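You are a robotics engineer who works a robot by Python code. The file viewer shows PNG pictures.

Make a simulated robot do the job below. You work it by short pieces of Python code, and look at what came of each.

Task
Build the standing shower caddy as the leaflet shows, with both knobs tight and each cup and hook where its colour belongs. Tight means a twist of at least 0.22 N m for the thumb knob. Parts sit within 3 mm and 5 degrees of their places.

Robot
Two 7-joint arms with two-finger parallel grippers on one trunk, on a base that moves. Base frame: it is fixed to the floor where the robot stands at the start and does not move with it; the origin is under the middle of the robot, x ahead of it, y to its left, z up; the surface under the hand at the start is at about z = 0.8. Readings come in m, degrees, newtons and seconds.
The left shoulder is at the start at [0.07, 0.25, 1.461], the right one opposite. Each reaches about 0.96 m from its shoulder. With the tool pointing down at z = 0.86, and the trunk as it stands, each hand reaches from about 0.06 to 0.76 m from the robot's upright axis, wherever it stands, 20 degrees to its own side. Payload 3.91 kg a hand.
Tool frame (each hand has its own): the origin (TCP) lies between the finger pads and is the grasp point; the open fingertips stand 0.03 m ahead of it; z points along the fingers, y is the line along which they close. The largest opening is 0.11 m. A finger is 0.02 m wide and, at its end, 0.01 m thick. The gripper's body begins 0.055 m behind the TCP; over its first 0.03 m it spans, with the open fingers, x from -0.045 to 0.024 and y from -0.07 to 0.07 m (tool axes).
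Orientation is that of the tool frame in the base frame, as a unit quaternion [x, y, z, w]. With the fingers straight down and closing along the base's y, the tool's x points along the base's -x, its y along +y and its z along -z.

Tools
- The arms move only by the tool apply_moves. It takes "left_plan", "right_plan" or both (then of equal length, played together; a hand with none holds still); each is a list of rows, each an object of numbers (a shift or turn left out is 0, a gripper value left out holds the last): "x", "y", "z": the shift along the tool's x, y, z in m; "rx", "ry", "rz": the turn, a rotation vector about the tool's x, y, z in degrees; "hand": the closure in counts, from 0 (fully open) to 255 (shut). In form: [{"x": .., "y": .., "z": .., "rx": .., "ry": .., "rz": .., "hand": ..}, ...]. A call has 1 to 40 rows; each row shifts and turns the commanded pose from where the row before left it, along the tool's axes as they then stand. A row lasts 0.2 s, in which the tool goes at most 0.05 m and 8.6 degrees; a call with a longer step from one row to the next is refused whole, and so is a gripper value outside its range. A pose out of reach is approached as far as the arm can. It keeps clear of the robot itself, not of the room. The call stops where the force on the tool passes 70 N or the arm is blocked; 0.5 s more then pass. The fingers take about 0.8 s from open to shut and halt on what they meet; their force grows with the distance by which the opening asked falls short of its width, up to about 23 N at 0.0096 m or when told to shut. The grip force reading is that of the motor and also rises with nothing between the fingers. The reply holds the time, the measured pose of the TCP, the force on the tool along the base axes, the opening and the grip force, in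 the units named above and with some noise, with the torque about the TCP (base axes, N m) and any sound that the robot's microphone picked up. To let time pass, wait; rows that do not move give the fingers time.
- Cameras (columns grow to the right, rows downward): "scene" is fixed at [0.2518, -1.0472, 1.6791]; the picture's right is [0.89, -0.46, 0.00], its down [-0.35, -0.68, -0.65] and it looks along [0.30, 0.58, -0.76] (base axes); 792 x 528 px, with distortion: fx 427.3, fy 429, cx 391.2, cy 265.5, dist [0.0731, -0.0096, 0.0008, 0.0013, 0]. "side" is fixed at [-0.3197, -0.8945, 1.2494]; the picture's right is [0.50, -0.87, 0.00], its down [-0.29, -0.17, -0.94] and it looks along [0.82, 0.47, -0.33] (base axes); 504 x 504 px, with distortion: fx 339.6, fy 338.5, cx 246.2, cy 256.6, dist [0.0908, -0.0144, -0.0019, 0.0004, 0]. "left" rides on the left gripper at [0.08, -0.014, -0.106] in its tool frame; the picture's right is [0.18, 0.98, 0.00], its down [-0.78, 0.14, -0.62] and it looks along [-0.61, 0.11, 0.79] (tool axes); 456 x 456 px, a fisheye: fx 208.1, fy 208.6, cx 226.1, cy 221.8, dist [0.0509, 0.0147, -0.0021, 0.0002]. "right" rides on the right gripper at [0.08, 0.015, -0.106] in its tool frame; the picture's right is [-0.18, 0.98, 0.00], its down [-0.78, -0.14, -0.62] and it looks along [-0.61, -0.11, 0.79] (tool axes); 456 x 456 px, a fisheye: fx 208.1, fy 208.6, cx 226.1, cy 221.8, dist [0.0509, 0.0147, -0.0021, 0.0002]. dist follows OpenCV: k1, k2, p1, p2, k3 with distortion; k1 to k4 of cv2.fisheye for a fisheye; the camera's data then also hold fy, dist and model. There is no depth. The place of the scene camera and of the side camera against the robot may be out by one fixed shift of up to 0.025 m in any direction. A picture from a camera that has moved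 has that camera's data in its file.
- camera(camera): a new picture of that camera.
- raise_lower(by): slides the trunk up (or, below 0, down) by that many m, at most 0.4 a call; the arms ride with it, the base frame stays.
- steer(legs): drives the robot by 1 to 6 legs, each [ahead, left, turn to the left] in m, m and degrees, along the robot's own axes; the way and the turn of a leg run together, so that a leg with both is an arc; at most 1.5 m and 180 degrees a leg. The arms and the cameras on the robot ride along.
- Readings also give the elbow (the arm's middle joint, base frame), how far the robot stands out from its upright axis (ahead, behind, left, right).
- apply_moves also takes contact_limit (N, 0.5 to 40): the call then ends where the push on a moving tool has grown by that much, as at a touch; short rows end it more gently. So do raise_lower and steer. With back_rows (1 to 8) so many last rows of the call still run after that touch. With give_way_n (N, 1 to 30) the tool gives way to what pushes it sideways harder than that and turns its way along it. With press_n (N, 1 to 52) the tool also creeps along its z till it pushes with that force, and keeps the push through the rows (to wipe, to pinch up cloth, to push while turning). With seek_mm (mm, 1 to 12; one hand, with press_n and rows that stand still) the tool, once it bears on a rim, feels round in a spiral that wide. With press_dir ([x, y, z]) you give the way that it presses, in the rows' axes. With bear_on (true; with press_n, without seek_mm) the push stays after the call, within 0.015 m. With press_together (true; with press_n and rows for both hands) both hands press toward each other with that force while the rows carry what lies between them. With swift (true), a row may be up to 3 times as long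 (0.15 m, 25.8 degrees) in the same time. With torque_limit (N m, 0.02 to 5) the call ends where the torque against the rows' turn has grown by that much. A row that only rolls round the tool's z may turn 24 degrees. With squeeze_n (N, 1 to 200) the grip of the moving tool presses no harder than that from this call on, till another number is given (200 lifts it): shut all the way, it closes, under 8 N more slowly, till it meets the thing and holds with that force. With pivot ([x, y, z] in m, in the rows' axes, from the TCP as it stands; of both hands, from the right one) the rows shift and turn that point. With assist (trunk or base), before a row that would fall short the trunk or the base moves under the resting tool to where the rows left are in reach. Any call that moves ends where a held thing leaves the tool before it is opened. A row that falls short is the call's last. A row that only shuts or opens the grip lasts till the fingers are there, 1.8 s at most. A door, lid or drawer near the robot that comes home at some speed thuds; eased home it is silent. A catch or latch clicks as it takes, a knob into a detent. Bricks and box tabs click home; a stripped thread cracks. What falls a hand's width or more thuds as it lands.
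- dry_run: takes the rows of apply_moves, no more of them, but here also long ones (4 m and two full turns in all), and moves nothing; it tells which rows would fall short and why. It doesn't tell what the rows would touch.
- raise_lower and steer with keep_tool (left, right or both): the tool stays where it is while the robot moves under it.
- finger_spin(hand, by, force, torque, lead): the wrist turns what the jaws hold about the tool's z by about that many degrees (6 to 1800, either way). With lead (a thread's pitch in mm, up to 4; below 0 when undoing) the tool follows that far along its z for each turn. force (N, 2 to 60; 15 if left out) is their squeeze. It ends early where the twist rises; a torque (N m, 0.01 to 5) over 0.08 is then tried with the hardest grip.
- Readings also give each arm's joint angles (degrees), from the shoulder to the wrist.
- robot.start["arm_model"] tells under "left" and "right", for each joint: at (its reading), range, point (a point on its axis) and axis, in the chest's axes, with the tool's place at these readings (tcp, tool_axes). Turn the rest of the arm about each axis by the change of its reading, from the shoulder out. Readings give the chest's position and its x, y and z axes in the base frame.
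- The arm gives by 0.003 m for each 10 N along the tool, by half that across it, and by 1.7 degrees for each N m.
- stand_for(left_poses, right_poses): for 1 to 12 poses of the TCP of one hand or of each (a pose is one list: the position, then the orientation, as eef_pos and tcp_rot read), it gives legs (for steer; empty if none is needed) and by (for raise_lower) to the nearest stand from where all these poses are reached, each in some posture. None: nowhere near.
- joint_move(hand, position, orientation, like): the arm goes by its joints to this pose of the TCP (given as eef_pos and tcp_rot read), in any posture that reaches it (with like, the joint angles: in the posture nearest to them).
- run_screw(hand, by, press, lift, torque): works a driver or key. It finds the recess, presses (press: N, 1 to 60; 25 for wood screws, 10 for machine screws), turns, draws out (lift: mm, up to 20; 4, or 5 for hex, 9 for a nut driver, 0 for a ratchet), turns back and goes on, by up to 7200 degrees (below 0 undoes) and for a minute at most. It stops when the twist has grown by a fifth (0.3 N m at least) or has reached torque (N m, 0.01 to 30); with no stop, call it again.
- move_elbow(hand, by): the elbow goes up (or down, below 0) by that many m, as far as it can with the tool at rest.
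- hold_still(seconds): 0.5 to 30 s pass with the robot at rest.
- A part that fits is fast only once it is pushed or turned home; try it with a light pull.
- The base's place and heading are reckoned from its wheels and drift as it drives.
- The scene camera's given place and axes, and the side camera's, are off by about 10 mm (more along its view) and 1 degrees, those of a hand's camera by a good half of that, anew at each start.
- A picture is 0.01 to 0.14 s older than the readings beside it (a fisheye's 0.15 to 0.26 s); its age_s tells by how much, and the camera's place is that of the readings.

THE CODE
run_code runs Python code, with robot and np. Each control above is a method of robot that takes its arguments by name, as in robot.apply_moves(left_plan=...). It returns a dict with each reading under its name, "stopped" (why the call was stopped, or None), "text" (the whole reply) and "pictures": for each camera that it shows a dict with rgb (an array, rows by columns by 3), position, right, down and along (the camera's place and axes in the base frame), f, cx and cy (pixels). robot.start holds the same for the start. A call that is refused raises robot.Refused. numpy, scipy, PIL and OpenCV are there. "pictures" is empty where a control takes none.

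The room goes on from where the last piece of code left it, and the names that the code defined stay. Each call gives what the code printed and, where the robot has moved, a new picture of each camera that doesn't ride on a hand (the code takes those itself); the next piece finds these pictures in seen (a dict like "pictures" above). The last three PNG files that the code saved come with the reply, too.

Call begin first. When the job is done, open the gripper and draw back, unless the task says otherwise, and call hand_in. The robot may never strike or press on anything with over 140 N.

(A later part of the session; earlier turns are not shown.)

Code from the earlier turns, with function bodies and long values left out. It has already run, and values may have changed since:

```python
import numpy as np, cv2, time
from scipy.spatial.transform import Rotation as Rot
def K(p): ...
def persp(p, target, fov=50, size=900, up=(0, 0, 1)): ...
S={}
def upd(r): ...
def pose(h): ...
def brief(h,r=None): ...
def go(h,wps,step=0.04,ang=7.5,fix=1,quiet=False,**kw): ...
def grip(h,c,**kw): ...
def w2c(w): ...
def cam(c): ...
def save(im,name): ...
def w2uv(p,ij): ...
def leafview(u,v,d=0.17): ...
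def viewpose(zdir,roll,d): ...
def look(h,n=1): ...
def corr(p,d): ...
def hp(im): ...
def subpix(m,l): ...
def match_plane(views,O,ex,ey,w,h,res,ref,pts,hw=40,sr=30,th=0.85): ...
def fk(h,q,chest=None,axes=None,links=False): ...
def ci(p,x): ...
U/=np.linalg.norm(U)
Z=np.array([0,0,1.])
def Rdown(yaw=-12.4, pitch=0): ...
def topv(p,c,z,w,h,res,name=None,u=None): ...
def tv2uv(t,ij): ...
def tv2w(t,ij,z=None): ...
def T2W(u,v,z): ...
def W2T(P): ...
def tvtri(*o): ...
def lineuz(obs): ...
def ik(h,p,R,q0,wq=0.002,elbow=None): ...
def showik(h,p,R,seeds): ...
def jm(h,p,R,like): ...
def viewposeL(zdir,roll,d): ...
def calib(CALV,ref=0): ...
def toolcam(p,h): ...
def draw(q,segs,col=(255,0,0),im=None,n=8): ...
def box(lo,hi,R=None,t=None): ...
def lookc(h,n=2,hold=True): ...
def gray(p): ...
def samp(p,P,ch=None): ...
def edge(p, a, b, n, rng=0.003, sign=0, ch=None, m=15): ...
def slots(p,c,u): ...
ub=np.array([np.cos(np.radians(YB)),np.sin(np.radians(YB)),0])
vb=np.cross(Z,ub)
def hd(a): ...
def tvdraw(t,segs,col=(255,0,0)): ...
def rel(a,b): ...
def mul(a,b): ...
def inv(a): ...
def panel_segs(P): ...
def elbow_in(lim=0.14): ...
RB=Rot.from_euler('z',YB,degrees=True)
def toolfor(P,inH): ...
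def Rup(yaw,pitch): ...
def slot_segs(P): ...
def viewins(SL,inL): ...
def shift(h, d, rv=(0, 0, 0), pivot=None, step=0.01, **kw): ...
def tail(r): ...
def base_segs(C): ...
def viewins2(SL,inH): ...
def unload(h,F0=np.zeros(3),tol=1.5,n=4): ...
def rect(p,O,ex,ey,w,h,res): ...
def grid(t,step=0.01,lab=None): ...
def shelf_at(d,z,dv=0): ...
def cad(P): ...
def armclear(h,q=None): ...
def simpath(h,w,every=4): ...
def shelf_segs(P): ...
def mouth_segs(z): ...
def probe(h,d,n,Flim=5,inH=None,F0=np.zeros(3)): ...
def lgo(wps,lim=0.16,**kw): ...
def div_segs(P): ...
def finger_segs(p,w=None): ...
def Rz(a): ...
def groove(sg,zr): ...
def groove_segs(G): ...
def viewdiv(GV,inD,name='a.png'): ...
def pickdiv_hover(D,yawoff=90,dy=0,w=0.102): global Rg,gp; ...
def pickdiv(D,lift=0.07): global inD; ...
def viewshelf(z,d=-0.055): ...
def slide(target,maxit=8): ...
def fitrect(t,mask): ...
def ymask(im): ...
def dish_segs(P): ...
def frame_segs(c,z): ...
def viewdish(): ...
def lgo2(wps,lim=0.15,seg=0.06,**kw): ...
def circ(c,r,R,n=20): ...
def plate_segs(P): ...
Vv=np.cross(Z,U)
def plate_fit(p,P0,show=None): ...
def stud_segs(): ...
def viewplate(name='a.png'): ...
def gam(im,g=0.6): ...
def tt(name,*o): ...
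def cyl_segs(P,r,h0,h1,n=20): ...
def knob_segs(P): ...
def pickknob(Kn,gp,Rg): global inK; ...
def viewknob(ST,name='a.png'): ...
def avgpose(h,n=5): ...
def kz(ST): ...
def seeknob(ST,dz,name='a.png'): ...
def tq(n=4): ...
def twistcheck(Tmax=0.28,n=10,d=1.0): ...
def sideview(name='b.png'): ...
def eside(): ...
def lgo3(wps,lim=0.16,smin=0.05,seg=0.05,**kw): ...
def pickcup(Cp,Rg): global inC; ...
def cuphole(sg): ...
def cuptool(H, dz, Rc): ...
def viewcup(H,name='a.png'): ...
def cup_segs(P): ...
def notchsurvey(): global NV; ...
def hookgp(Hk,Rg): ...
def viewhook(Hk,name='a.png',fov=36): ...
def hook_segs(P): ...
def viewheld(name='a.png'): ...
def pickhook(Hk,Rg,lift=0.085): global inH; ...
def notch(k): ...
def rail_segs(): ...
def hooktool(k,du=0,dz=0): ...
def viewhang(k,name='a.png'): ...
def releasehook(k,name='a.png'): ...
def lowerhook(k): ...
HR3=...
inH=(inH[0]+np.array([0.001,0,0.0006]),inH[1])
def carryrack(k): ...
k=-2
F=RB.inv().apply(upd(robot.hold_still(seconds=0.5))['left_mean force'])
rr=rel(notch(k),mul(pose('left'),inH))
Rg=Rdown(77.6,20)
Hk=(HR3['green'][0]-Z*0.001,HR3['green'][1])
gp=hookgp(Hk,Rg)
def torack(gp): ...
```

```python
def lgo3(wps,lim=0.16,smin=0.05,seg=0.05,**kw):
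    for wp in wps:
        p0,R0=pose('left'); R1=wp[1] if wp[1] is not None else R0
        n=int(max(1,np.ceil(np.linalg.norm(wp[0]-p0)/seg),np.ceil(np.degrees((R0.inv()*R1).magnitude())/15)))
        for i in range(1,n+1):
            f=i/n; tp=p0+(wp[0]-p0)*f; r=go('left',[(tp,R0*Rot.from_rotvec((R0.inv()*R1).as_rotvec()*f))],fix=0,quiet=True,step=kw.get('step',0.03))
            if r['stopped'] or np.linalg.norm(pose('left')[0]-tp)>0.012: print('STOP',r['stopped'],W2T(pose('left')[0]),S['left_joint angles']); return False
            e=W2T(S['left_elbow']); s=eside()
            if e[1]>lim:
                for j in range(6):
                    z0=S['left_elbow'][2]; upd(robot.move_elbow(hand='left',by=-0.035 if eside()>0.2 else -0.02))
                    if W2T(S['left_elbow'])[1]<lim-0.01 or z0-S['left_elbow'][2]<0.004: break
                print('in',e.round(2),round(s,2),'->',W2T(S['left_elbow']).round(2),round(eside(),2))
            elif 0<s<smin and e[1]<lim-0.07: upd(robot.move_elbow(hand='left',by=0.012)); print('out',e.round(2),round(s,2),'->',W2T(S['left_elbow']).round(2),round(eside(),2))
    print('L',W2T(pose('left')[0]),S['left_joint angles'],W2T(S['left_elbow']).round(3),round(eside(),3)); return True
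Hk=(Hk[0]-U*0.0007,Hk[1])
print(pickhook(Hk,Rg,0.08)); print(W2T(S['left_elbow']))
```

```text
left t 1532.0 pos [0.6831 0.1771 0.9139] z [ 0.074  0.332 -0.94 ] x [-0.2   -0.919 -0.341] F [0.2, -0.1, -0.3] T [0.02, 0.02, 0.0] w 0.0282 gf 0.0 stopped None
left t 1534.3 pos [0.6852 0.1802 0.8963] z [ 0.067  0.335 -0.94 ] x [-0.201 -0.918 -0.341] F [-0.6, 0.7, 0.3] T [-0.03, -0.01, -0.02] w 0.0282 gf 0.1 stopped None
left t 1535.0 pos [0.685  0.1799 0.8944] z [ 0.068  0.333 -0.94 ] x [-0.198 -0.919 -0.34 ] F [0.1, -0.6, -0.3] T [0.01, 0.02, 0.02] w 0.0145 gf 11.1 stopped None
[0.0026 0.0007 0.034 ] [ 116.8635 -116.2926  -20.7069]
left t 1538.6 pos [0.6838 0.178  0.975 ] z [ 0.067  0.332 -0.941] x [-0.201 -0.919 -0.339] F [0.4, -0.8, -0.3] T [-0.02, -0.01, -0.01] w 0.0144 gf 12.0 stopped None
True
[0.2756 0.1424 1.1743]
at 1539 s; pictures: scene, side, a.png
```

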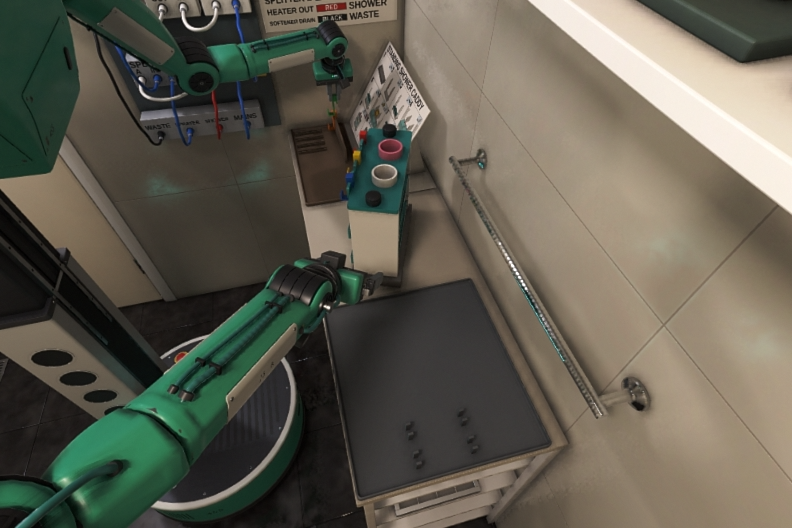

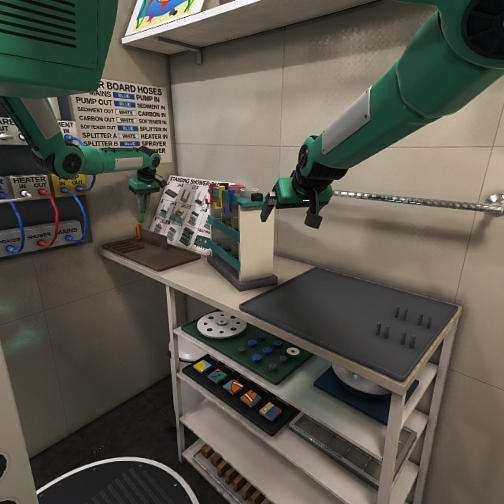

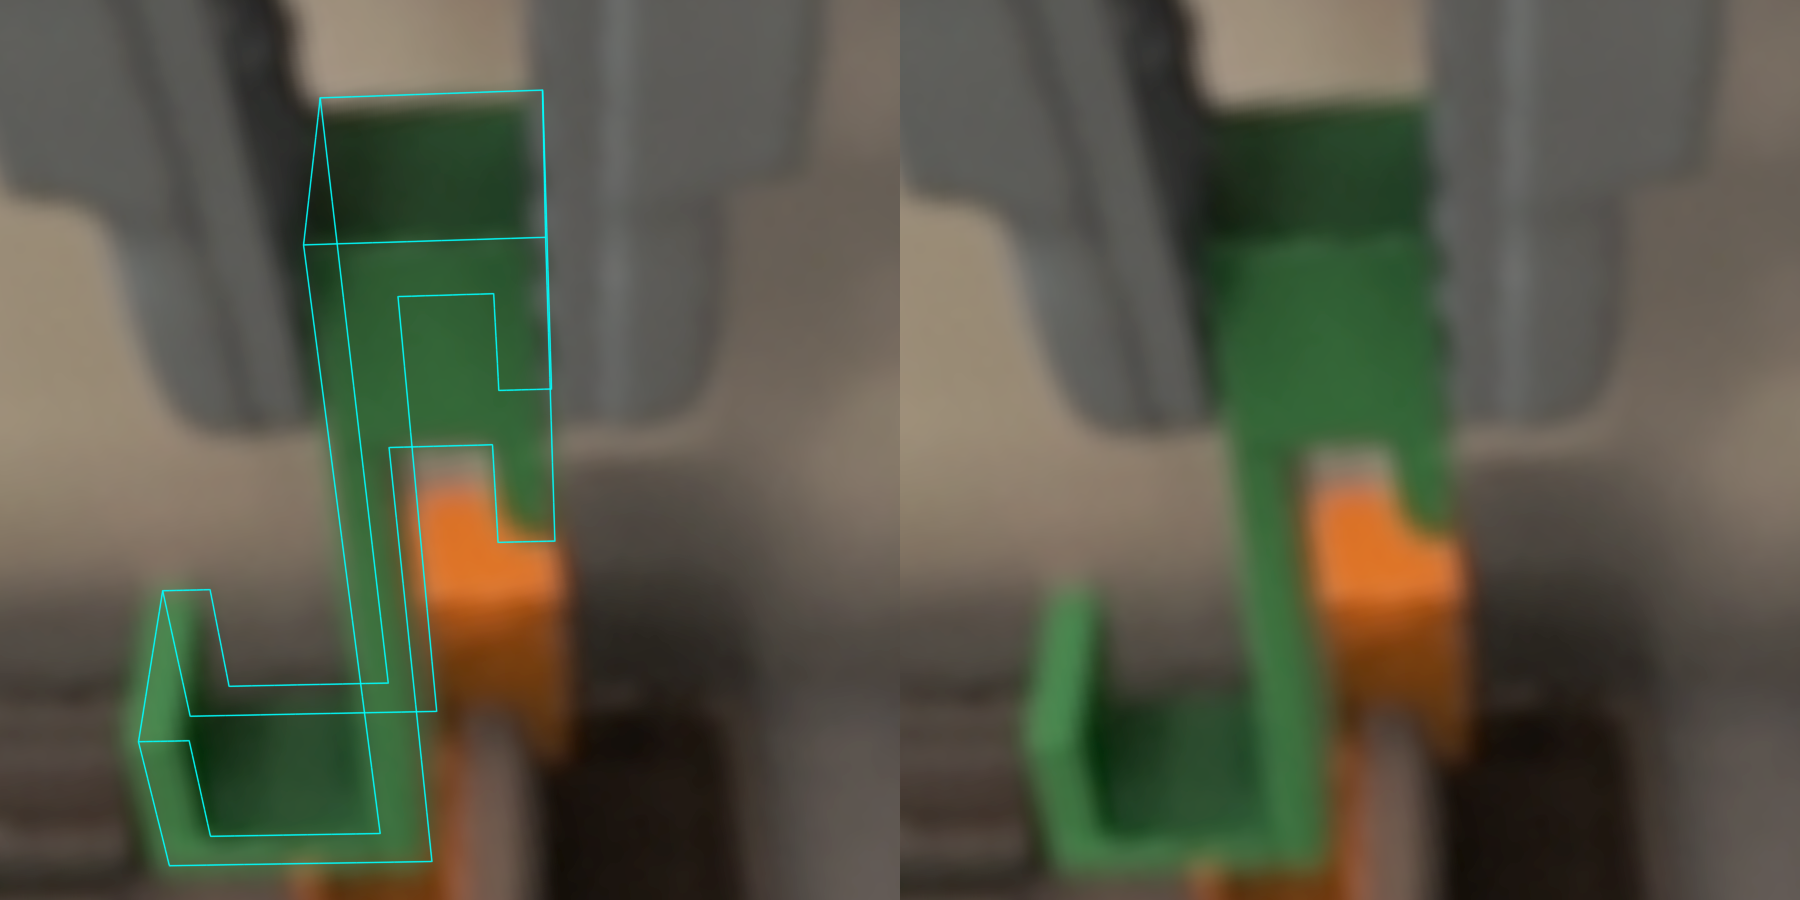

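```python
inH=(inH[0]+np.array([0.0001,0,0.0003]),inH[1])
k=-1; rr=carryrack(k)
```

```text
L [ 0.5725 -0.2055  1.1301] [64.0, 20.7, -85.4, 99.0, 53.3, -105.2, 143.2] [0.443 0.09  1.326] 0.269
left t 1559.6 pos [ 0.5288 -0.3342  1.1292] z [ 0.192  0.272 -0.943] x [-0.537 -0.775 -0.332] F [0.5, 0.4, 0.8] T [0.0, 0.02, -0.01] w 0.0144 gf 12.8 stopped None
hook [ 0.8  0.7 22.3] [-0.5 -0.2  0.1]
at 1561 s; pictures: scene, side, a.png
```

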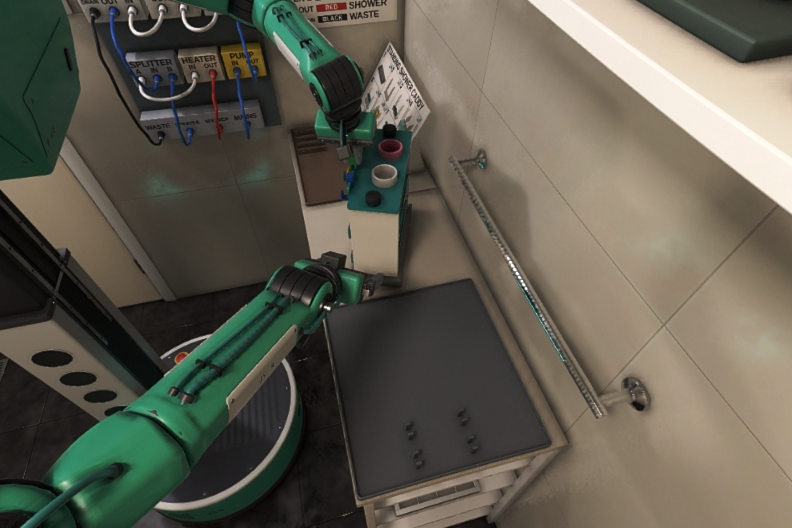

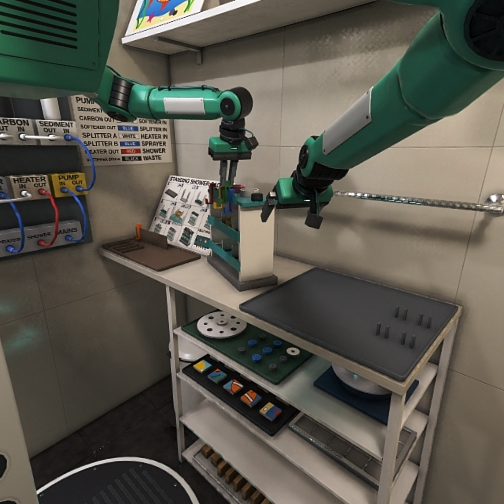

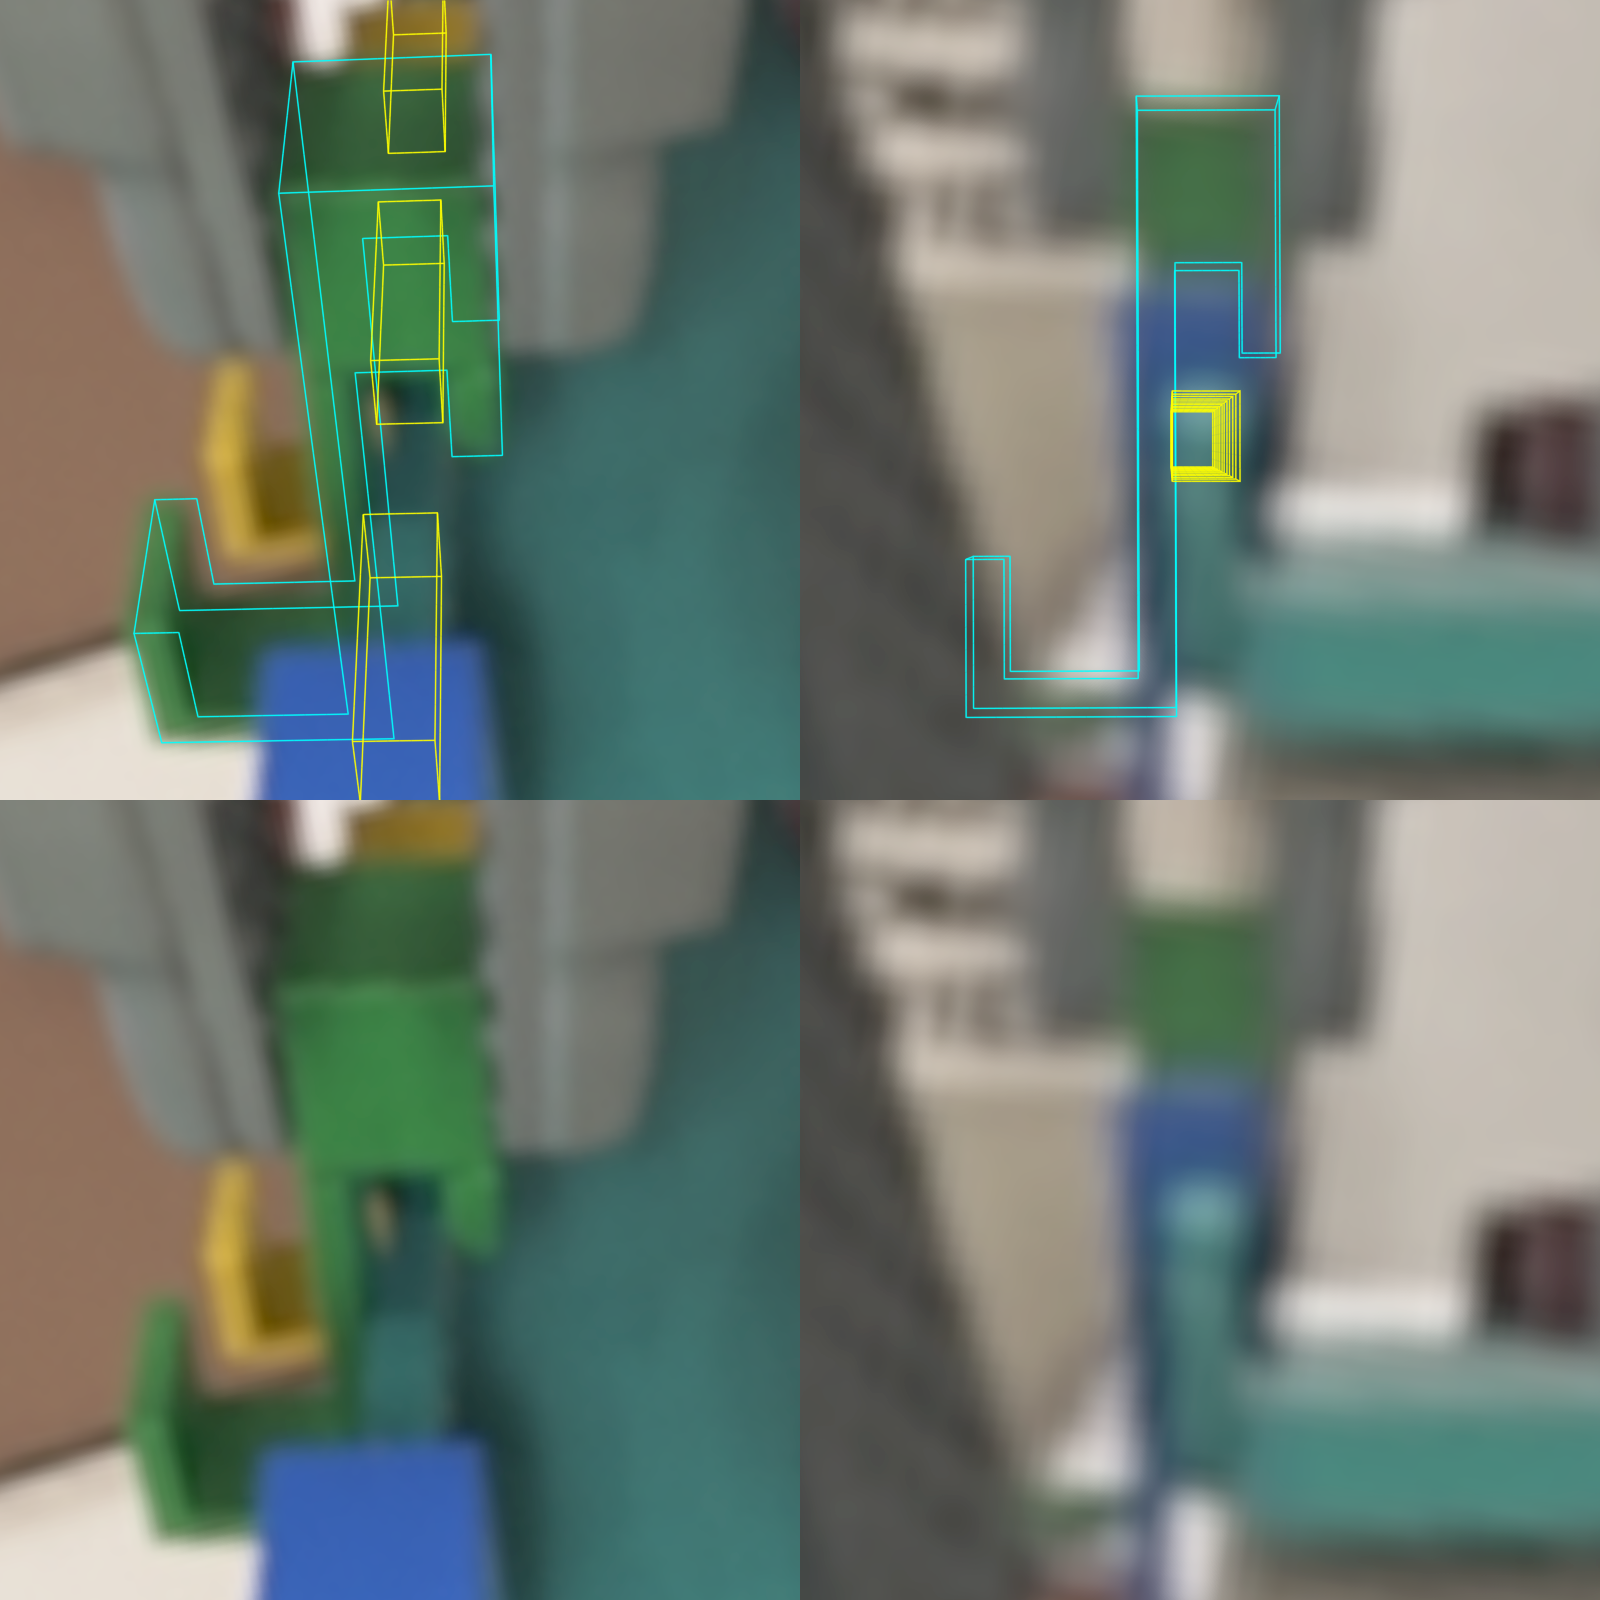

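```python
shift('left',-vb*0.0009-ub*0.0003,rv=ub*0.4,pivot=mul(pose('left'),inH)[0])
print(lowerhook(k))
```

```text
STOPPED: stopped in row 13 (left hand): the force on the tool changed by as much as was asked; the commanded pose now lies on the row's line, as far along as the tool got
left t 1564.2 pos [ 0.5273 -0.336   1.1131] z [ 0.196  0.28  -0.94 ] x [-0.535 -0.773 -0.342] F [0.8, 0.8, 0.5] T [0.02, -0.05, -0.01] w 0.0144 gf 12.4 stopped stopped in row 13 (left hand): the force on the tool changed by as much as was asked; the commanded pose now lies on the row's line, as far along as the tool got
[0.3732 0.6369 0.68  ] [-0.7 -1.1  6.9]
hook [-0.2 -0.5  6.8] [ 0.1 -0.1  0. ]
False
at 1566 s; pictures: scene, side, a.png
```

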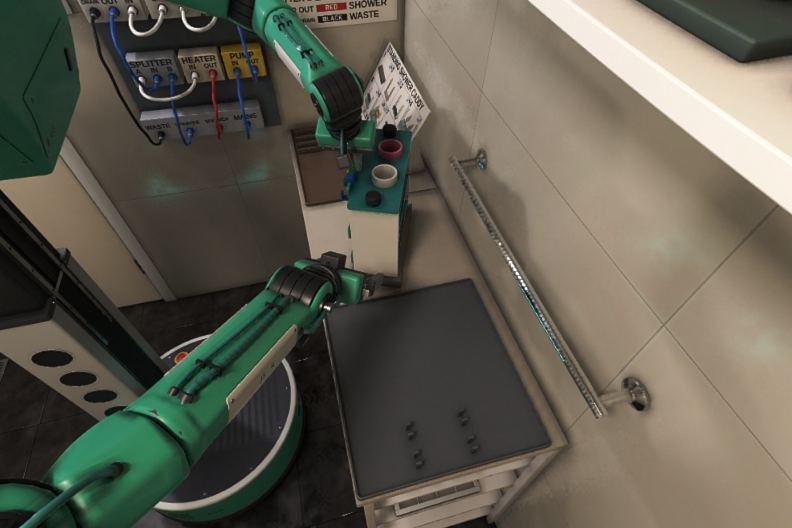

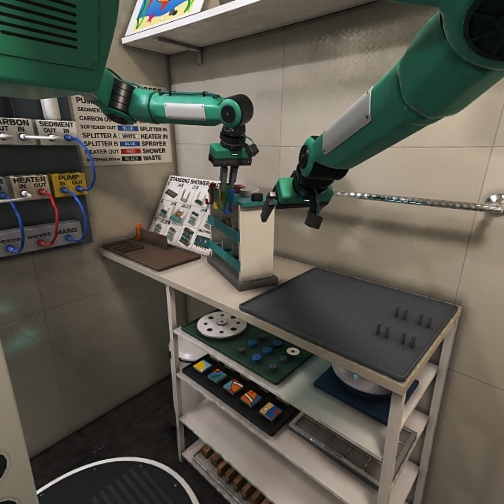

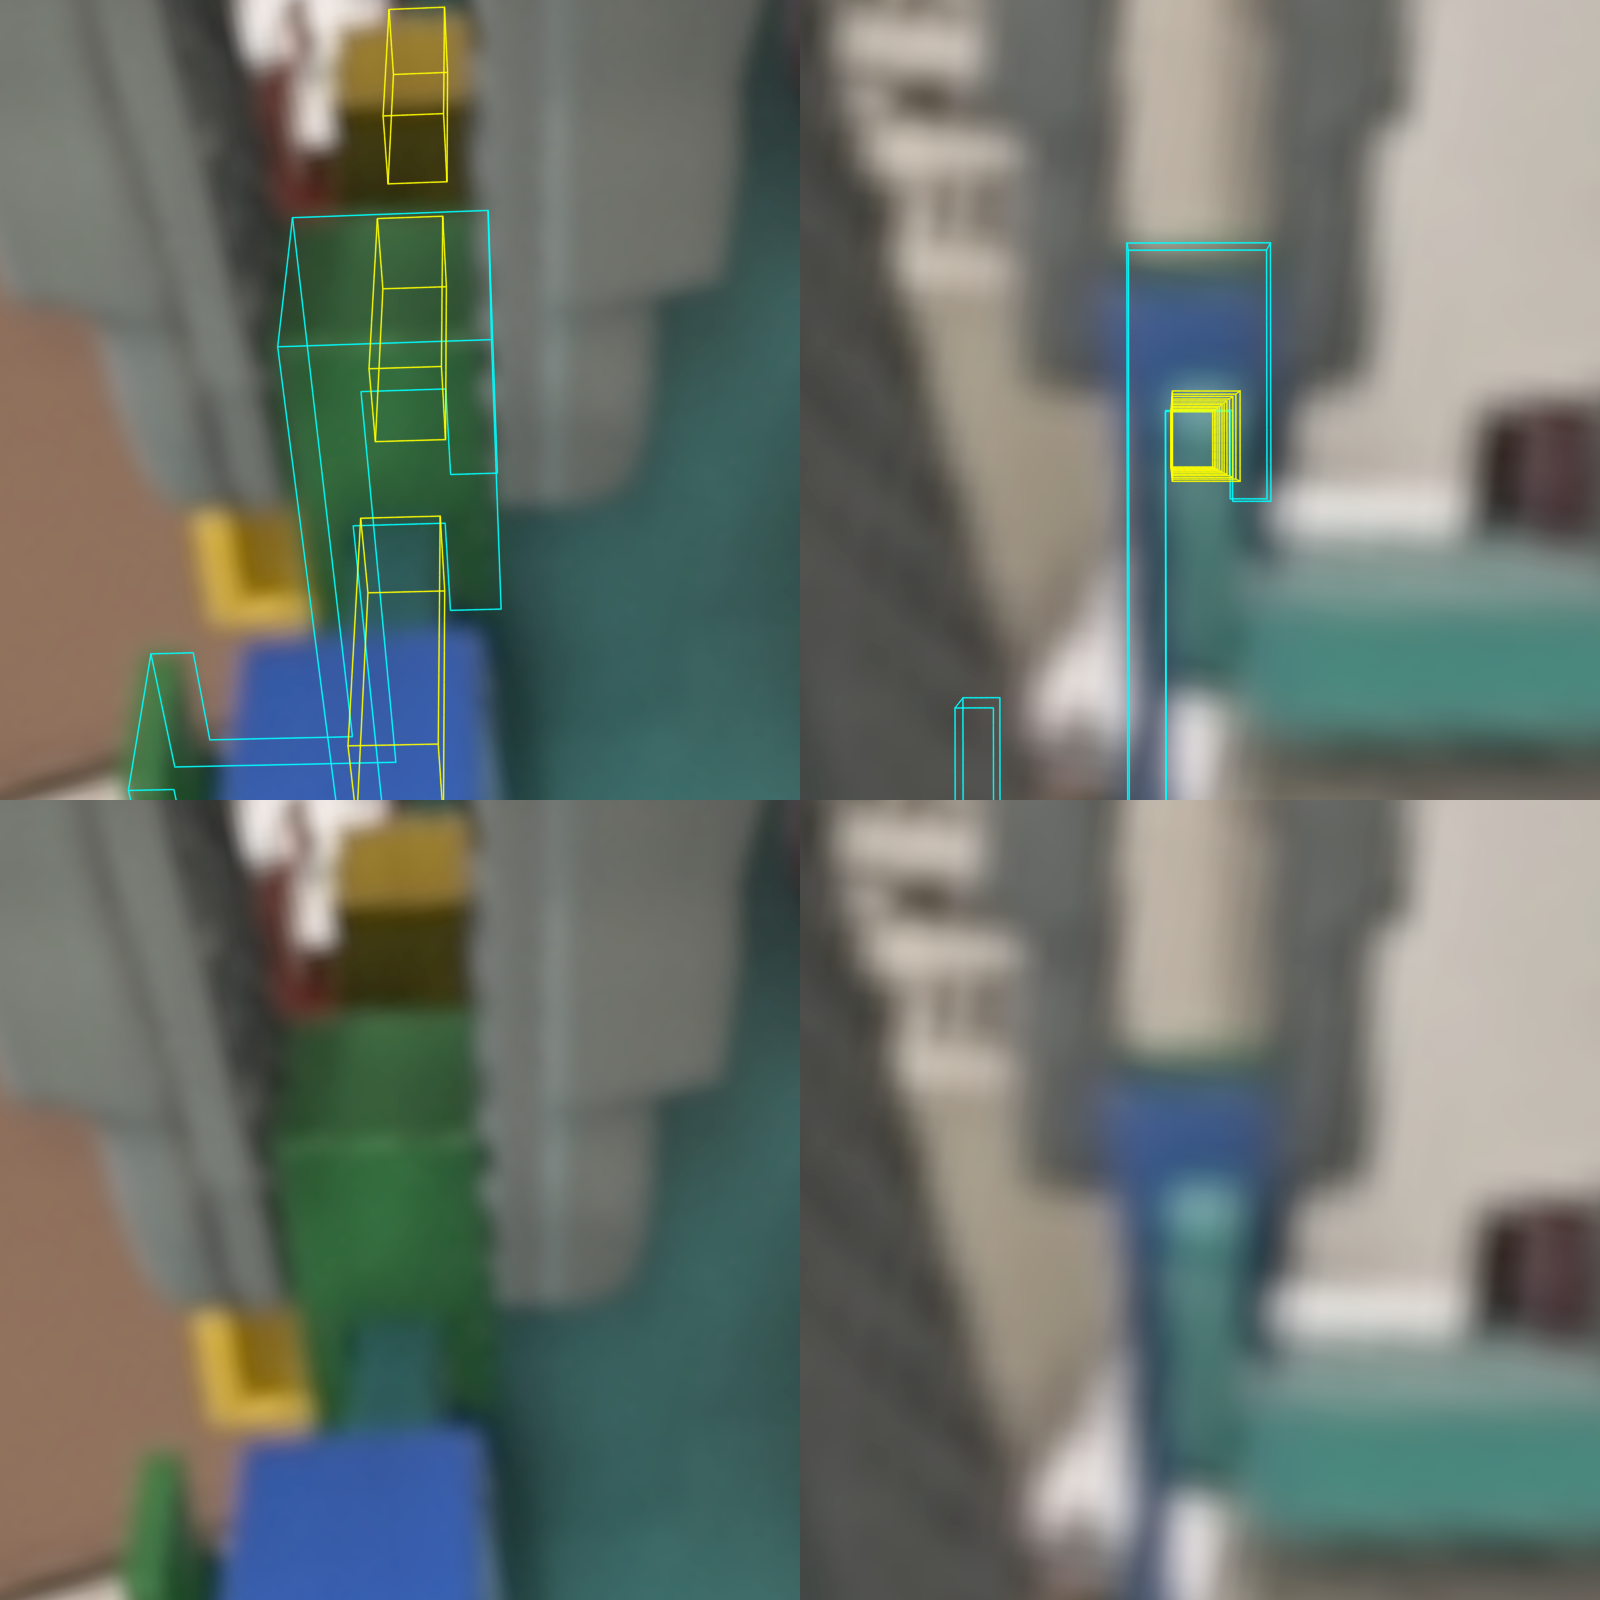

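```python
def retry(k,d):
    shift('left',d)
    r=shift('left',-Z*0.011,step=0.001,contact_limit=2); brief('left')
    F=RB.inv().apply(upd(robot.hold_still(seconds=0.5))['left_mean force'])
    rr=rel(notch(k),mul(pose('left'),inH)); print(F,(rr[0]*1000).round(1))
    if rr[0][2]<0.003: releasehook(k); return True
    viewhang(k); return False
print(retry(k,vb*0.0009+ub*0.0004))
```

```text
STOPPED: stopped in row 5 (left hand): the force on the tool changed by as much as was asked; the commanded pose now lies on the row's line, as far along as the tool got
left t 1567.5 pos [ 0.5294 -0.3338  1.1086] z [ 0.196  0.28  -0.94 ] x [-0.535 -0.773 -0.342] F [0.7, 0.4, 0.0] T [0.01, 0.03, -0.04] w 0.0144 gf 12.4 stopped stopped in row 5 (left hand): the force on the tool changed by as much as was asked; the commanded pose now lies on the row's line, as far along as the tool got
[-0.4251  0.0334 -0.17  ] [0.3 2.  2.4]
[-56.6 -40.7 251.1] [ 0.2  0.3 -0.2] [-0.02 -0.01  0.  ]
[-56.3 -40.7 251.3] [ 0.1  0.2 -0.2] [-0.02  0.01  0.  ]
[-57.6 -40.9 250.8] [ 0.2  0.1 -0.4] [-0.01 -0.03  0.  ]
force [ 0.27  0.15 -0.19]
True
at 1575 s; pictures: scene, side, a.png
```

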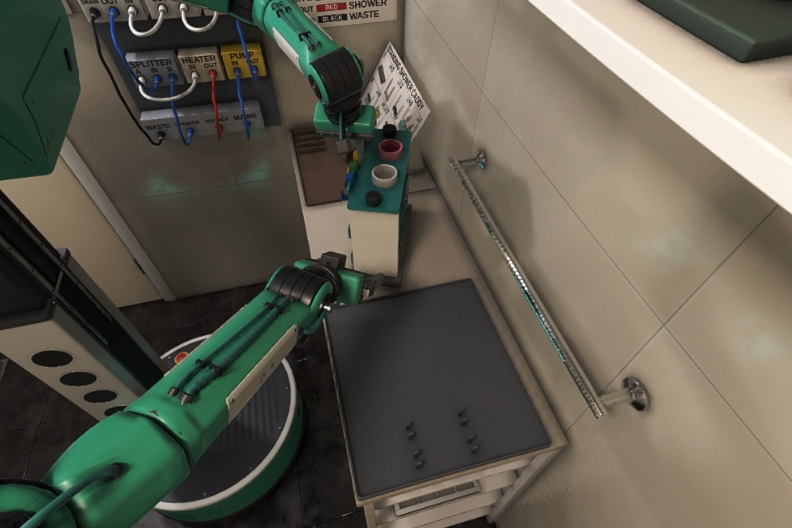

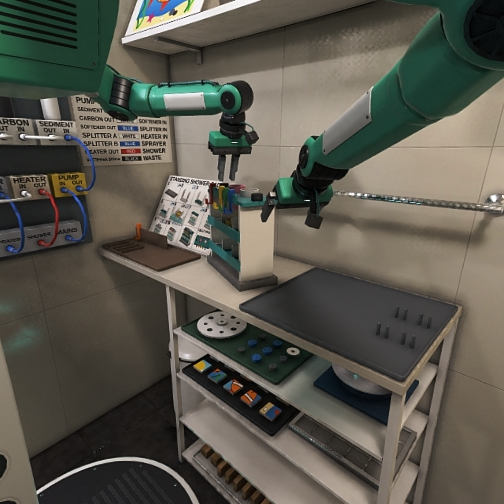

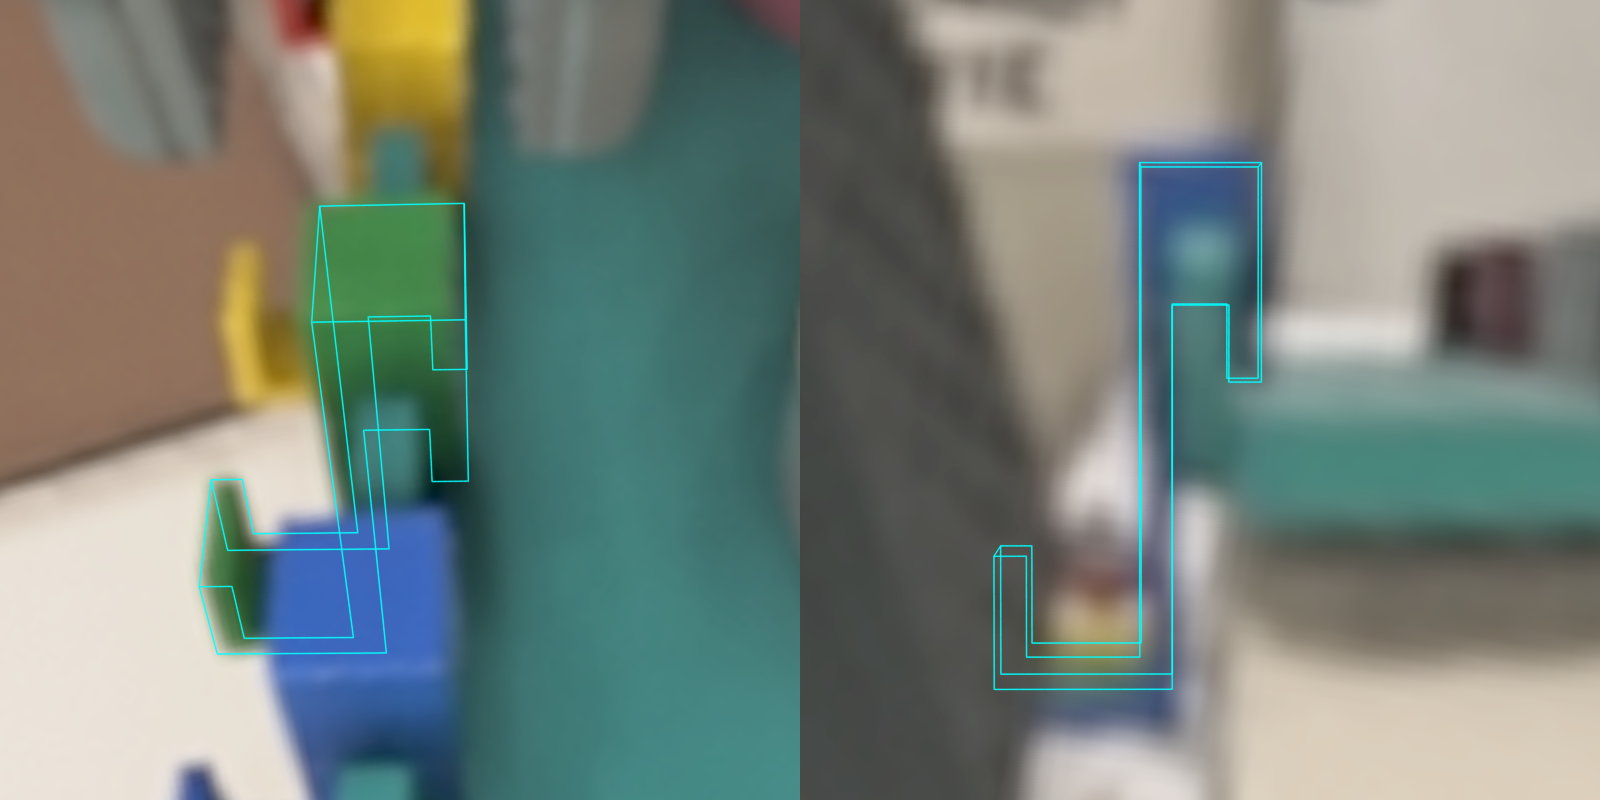

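```python
Rg=Rdown(77.6,22); Hk=(HR3['orange'][0]-Z*0.001-U*0.0005,HR3['orange'][1]); gp=hookgp(Hk,Rg)
ok=lgo3([(T2W(0.63,-0.17,1.17),Rdown(15,20))],lim=0.16)
for j in range(5):
    if S['left_elbow'][2]<1.235: break
    upd(robot.move_elbow(hand='left',by=-0.035)); print(W2T(S['left_elbow']),S['left_joint angles'])
wl=[(T2W(0.68,0.06,1.15),Rdown(0,14)),(T2W(0.66,0.11,1.02),Rdown(10,10)),(T2W(0.62,0.22,0.96),Rdown(50,15)),(gp+Z*0.035-Vv*0.04,Rg)]
ok=lgo3(wl,lim=0.16,smin=0.03); grip('left',w2c(0.028))
p=lookc('left',4)
# wall check: draw the assumed wall plane's foot
q=persp(p,T2W(0.63,0.39,0.85),75,900,up=-p['R'].apply([1,0,0]))
save(draw(q,[(T2W(0.45,0.41,0.80),T2W(0.88,0.41,0.80)),(T2W(0.45,0.39,0.80),T2W(0.88,0.39,0.80))]+hook_segs(Hk),(0,255,255),gam(q['rgb'],0.7)),'a.png')
```

```text
L [ 0.6297 -0.1696  1.1698] [72.3, 29.3, -88.5, 102.2, 53.5, -90.2, 101.7] [0.443 0.148 1.382] 0.284
[0.4323 0.1459 1.3556] [67.1, 29.0, -82.2, 102.1, 49.9, -93.8, 98.7]
[0.4216 0.1424 1.3278] [62.4, 28.1, -75.9, 102.2, 46.3, -97.3, 95.6]
[0.4138 0.1355 1.2965] [57.4, 26.8, -69.6, 102.1, 42.1, -100.7, 92.0]
[0.3951 0.1166 1.2597] [50.5, 23.9, -60.4, 102.2, 35.3, -105.4, 85.9]
[0.3777 0.0925 1.2245] [44.2, 20.0, -52.0, 102.0, 27.7, -109.2, 79.2]
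in [0.35 0.16 1.24] 0.22 -> [0.33 0.13 1.21] 0.19
in [0.33 0.16 1.22] 0.2 -> [0.32 0.14 1.2 ] 0.18
in [0.31 0.16 1.21] 0.18 -> [0.31 0.14 1.19] 0.16
in [0.31 0.16 1.2 ] 0.16 -> [0.31 0.14 1.19] 0.13
L [0.6277 0.3215 0.9293] [26.1, 24.2, 3.6, 52.9, -1.6, -77.0, 76.8] [0.277 0.134 1.173] 0.062
at 1600 s; pictures: scene, side, a.png
```

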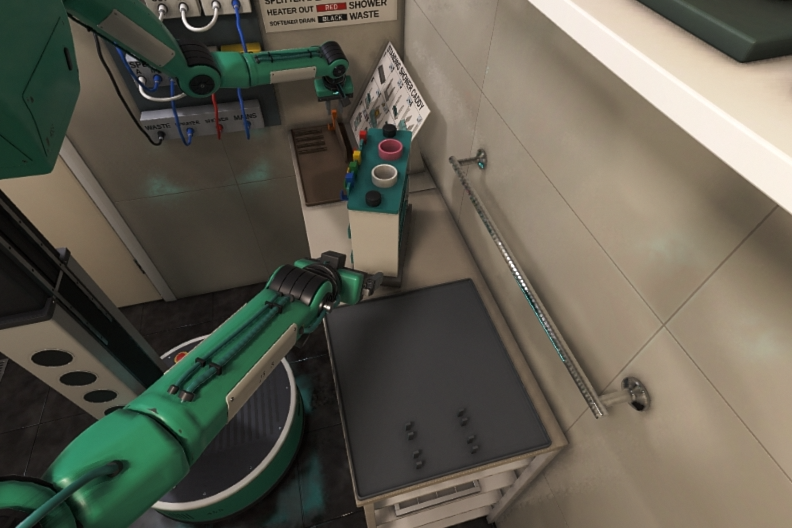

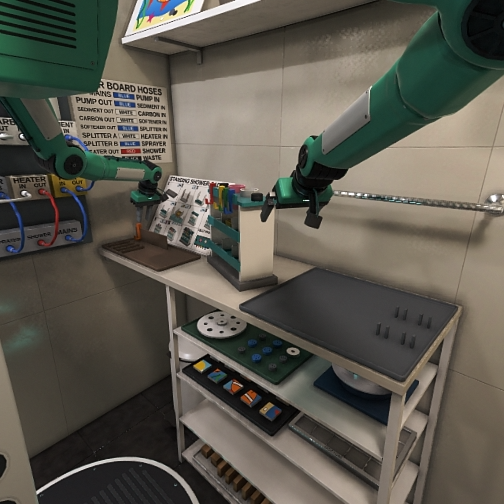

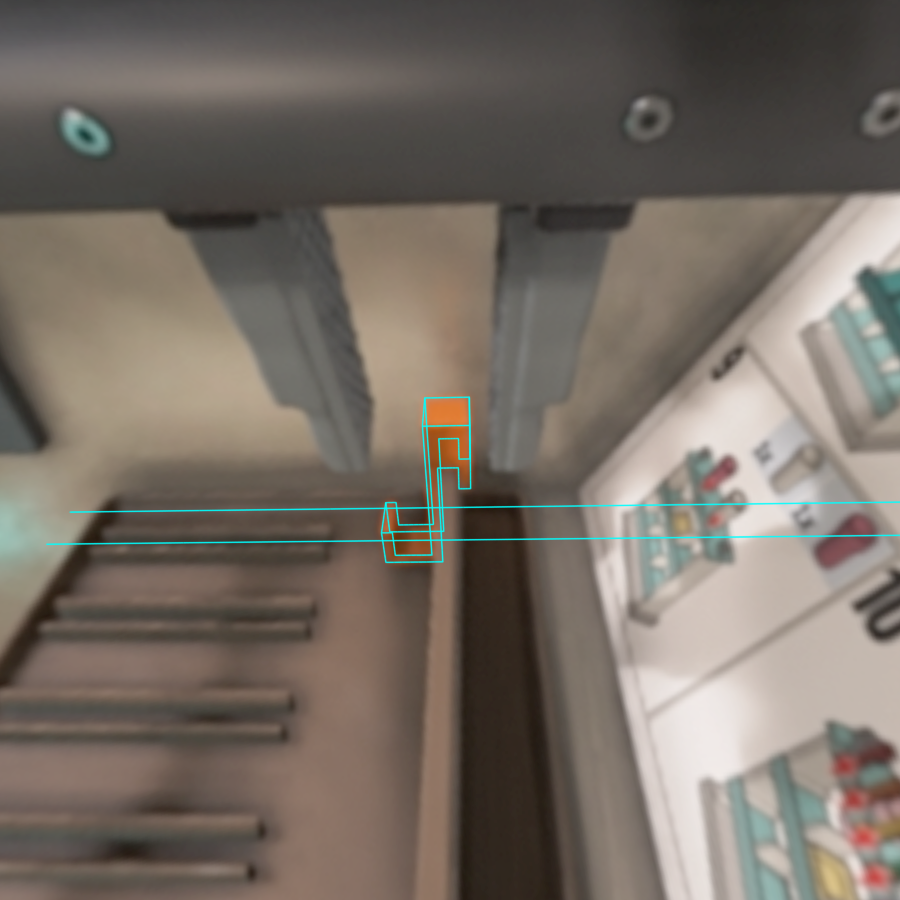

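```python
r=go('left',[(gp+Z*0.035,Rg)],step=0.006,contact_limit=2.5); print(S['left_joint angles'],W2T(S['left_elbow']))
if not r['stopped']:
    p,q=viewhook(Hk,'b.png')
    print(pickhook(Hk,Rg,0.06)); print(W2T(S['left_elbow']))
```

```text
left t 1603.4 pos [0.6946 0.2172 0.9305] z [ 0.082  0.364 -0.928] x [-0.196 -0.907 -0.373] F [0.3, -0.4, 0.6] T [0.06, 0.01, -0.03] w 0.0284 gf 0.0 stopped None
[29.6, 26.6, 4.5, 45.7, -0.4, -72.7, 73.6] [0.2965 0.1502 1.1891]
left t 1605.5 pos [0.6932 0.2184 0.9146] z [ 0.075  0.37  -0.926] x [-0.2   -0.904 -0.378] F [0.8, 0.4, -1.0] T [0.02, 0.01, 0.0] w 0.0284 gf 0.0 stopped None
left t 1607.7 pos [0.6935 0.2184 0.8936] z [ 0.083  0.367 -0.927] x [-0.196 -0.906 -0.376] F [0.0, -1.3, -0.2] T [-0.02, -0.01, 0.02] w 0.0284 gf 0.0 stopped None
left t 1609.0 pos [0.6932 0.2182 0.8938] z [ 0.078  0.37  -0.926] x [-0.198 -0.904 -0.378] F [-0.7, 0.1, 0.7] T [0.01, -0.04, 0.0] w 0.0142 gf 12.5 stopped None
[0.0016 0.0002 0.0337] [ 115.2342 -115.0597  -22.6718]
left t 1612.2 pos [0.6918 0.2197 0.9566] z [ 0.078  0.37  -0.926] x [-0.198 -0.904 -0.378] F [0.1, 0.3, 0.1] T [0.03, 0.0, -0.02] w 0.0142 gf 12.7 stopped None
True
[0.2885 0.1555 1.1848]
at 1613 s; pictures: scene, side, b.png, a.png
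```

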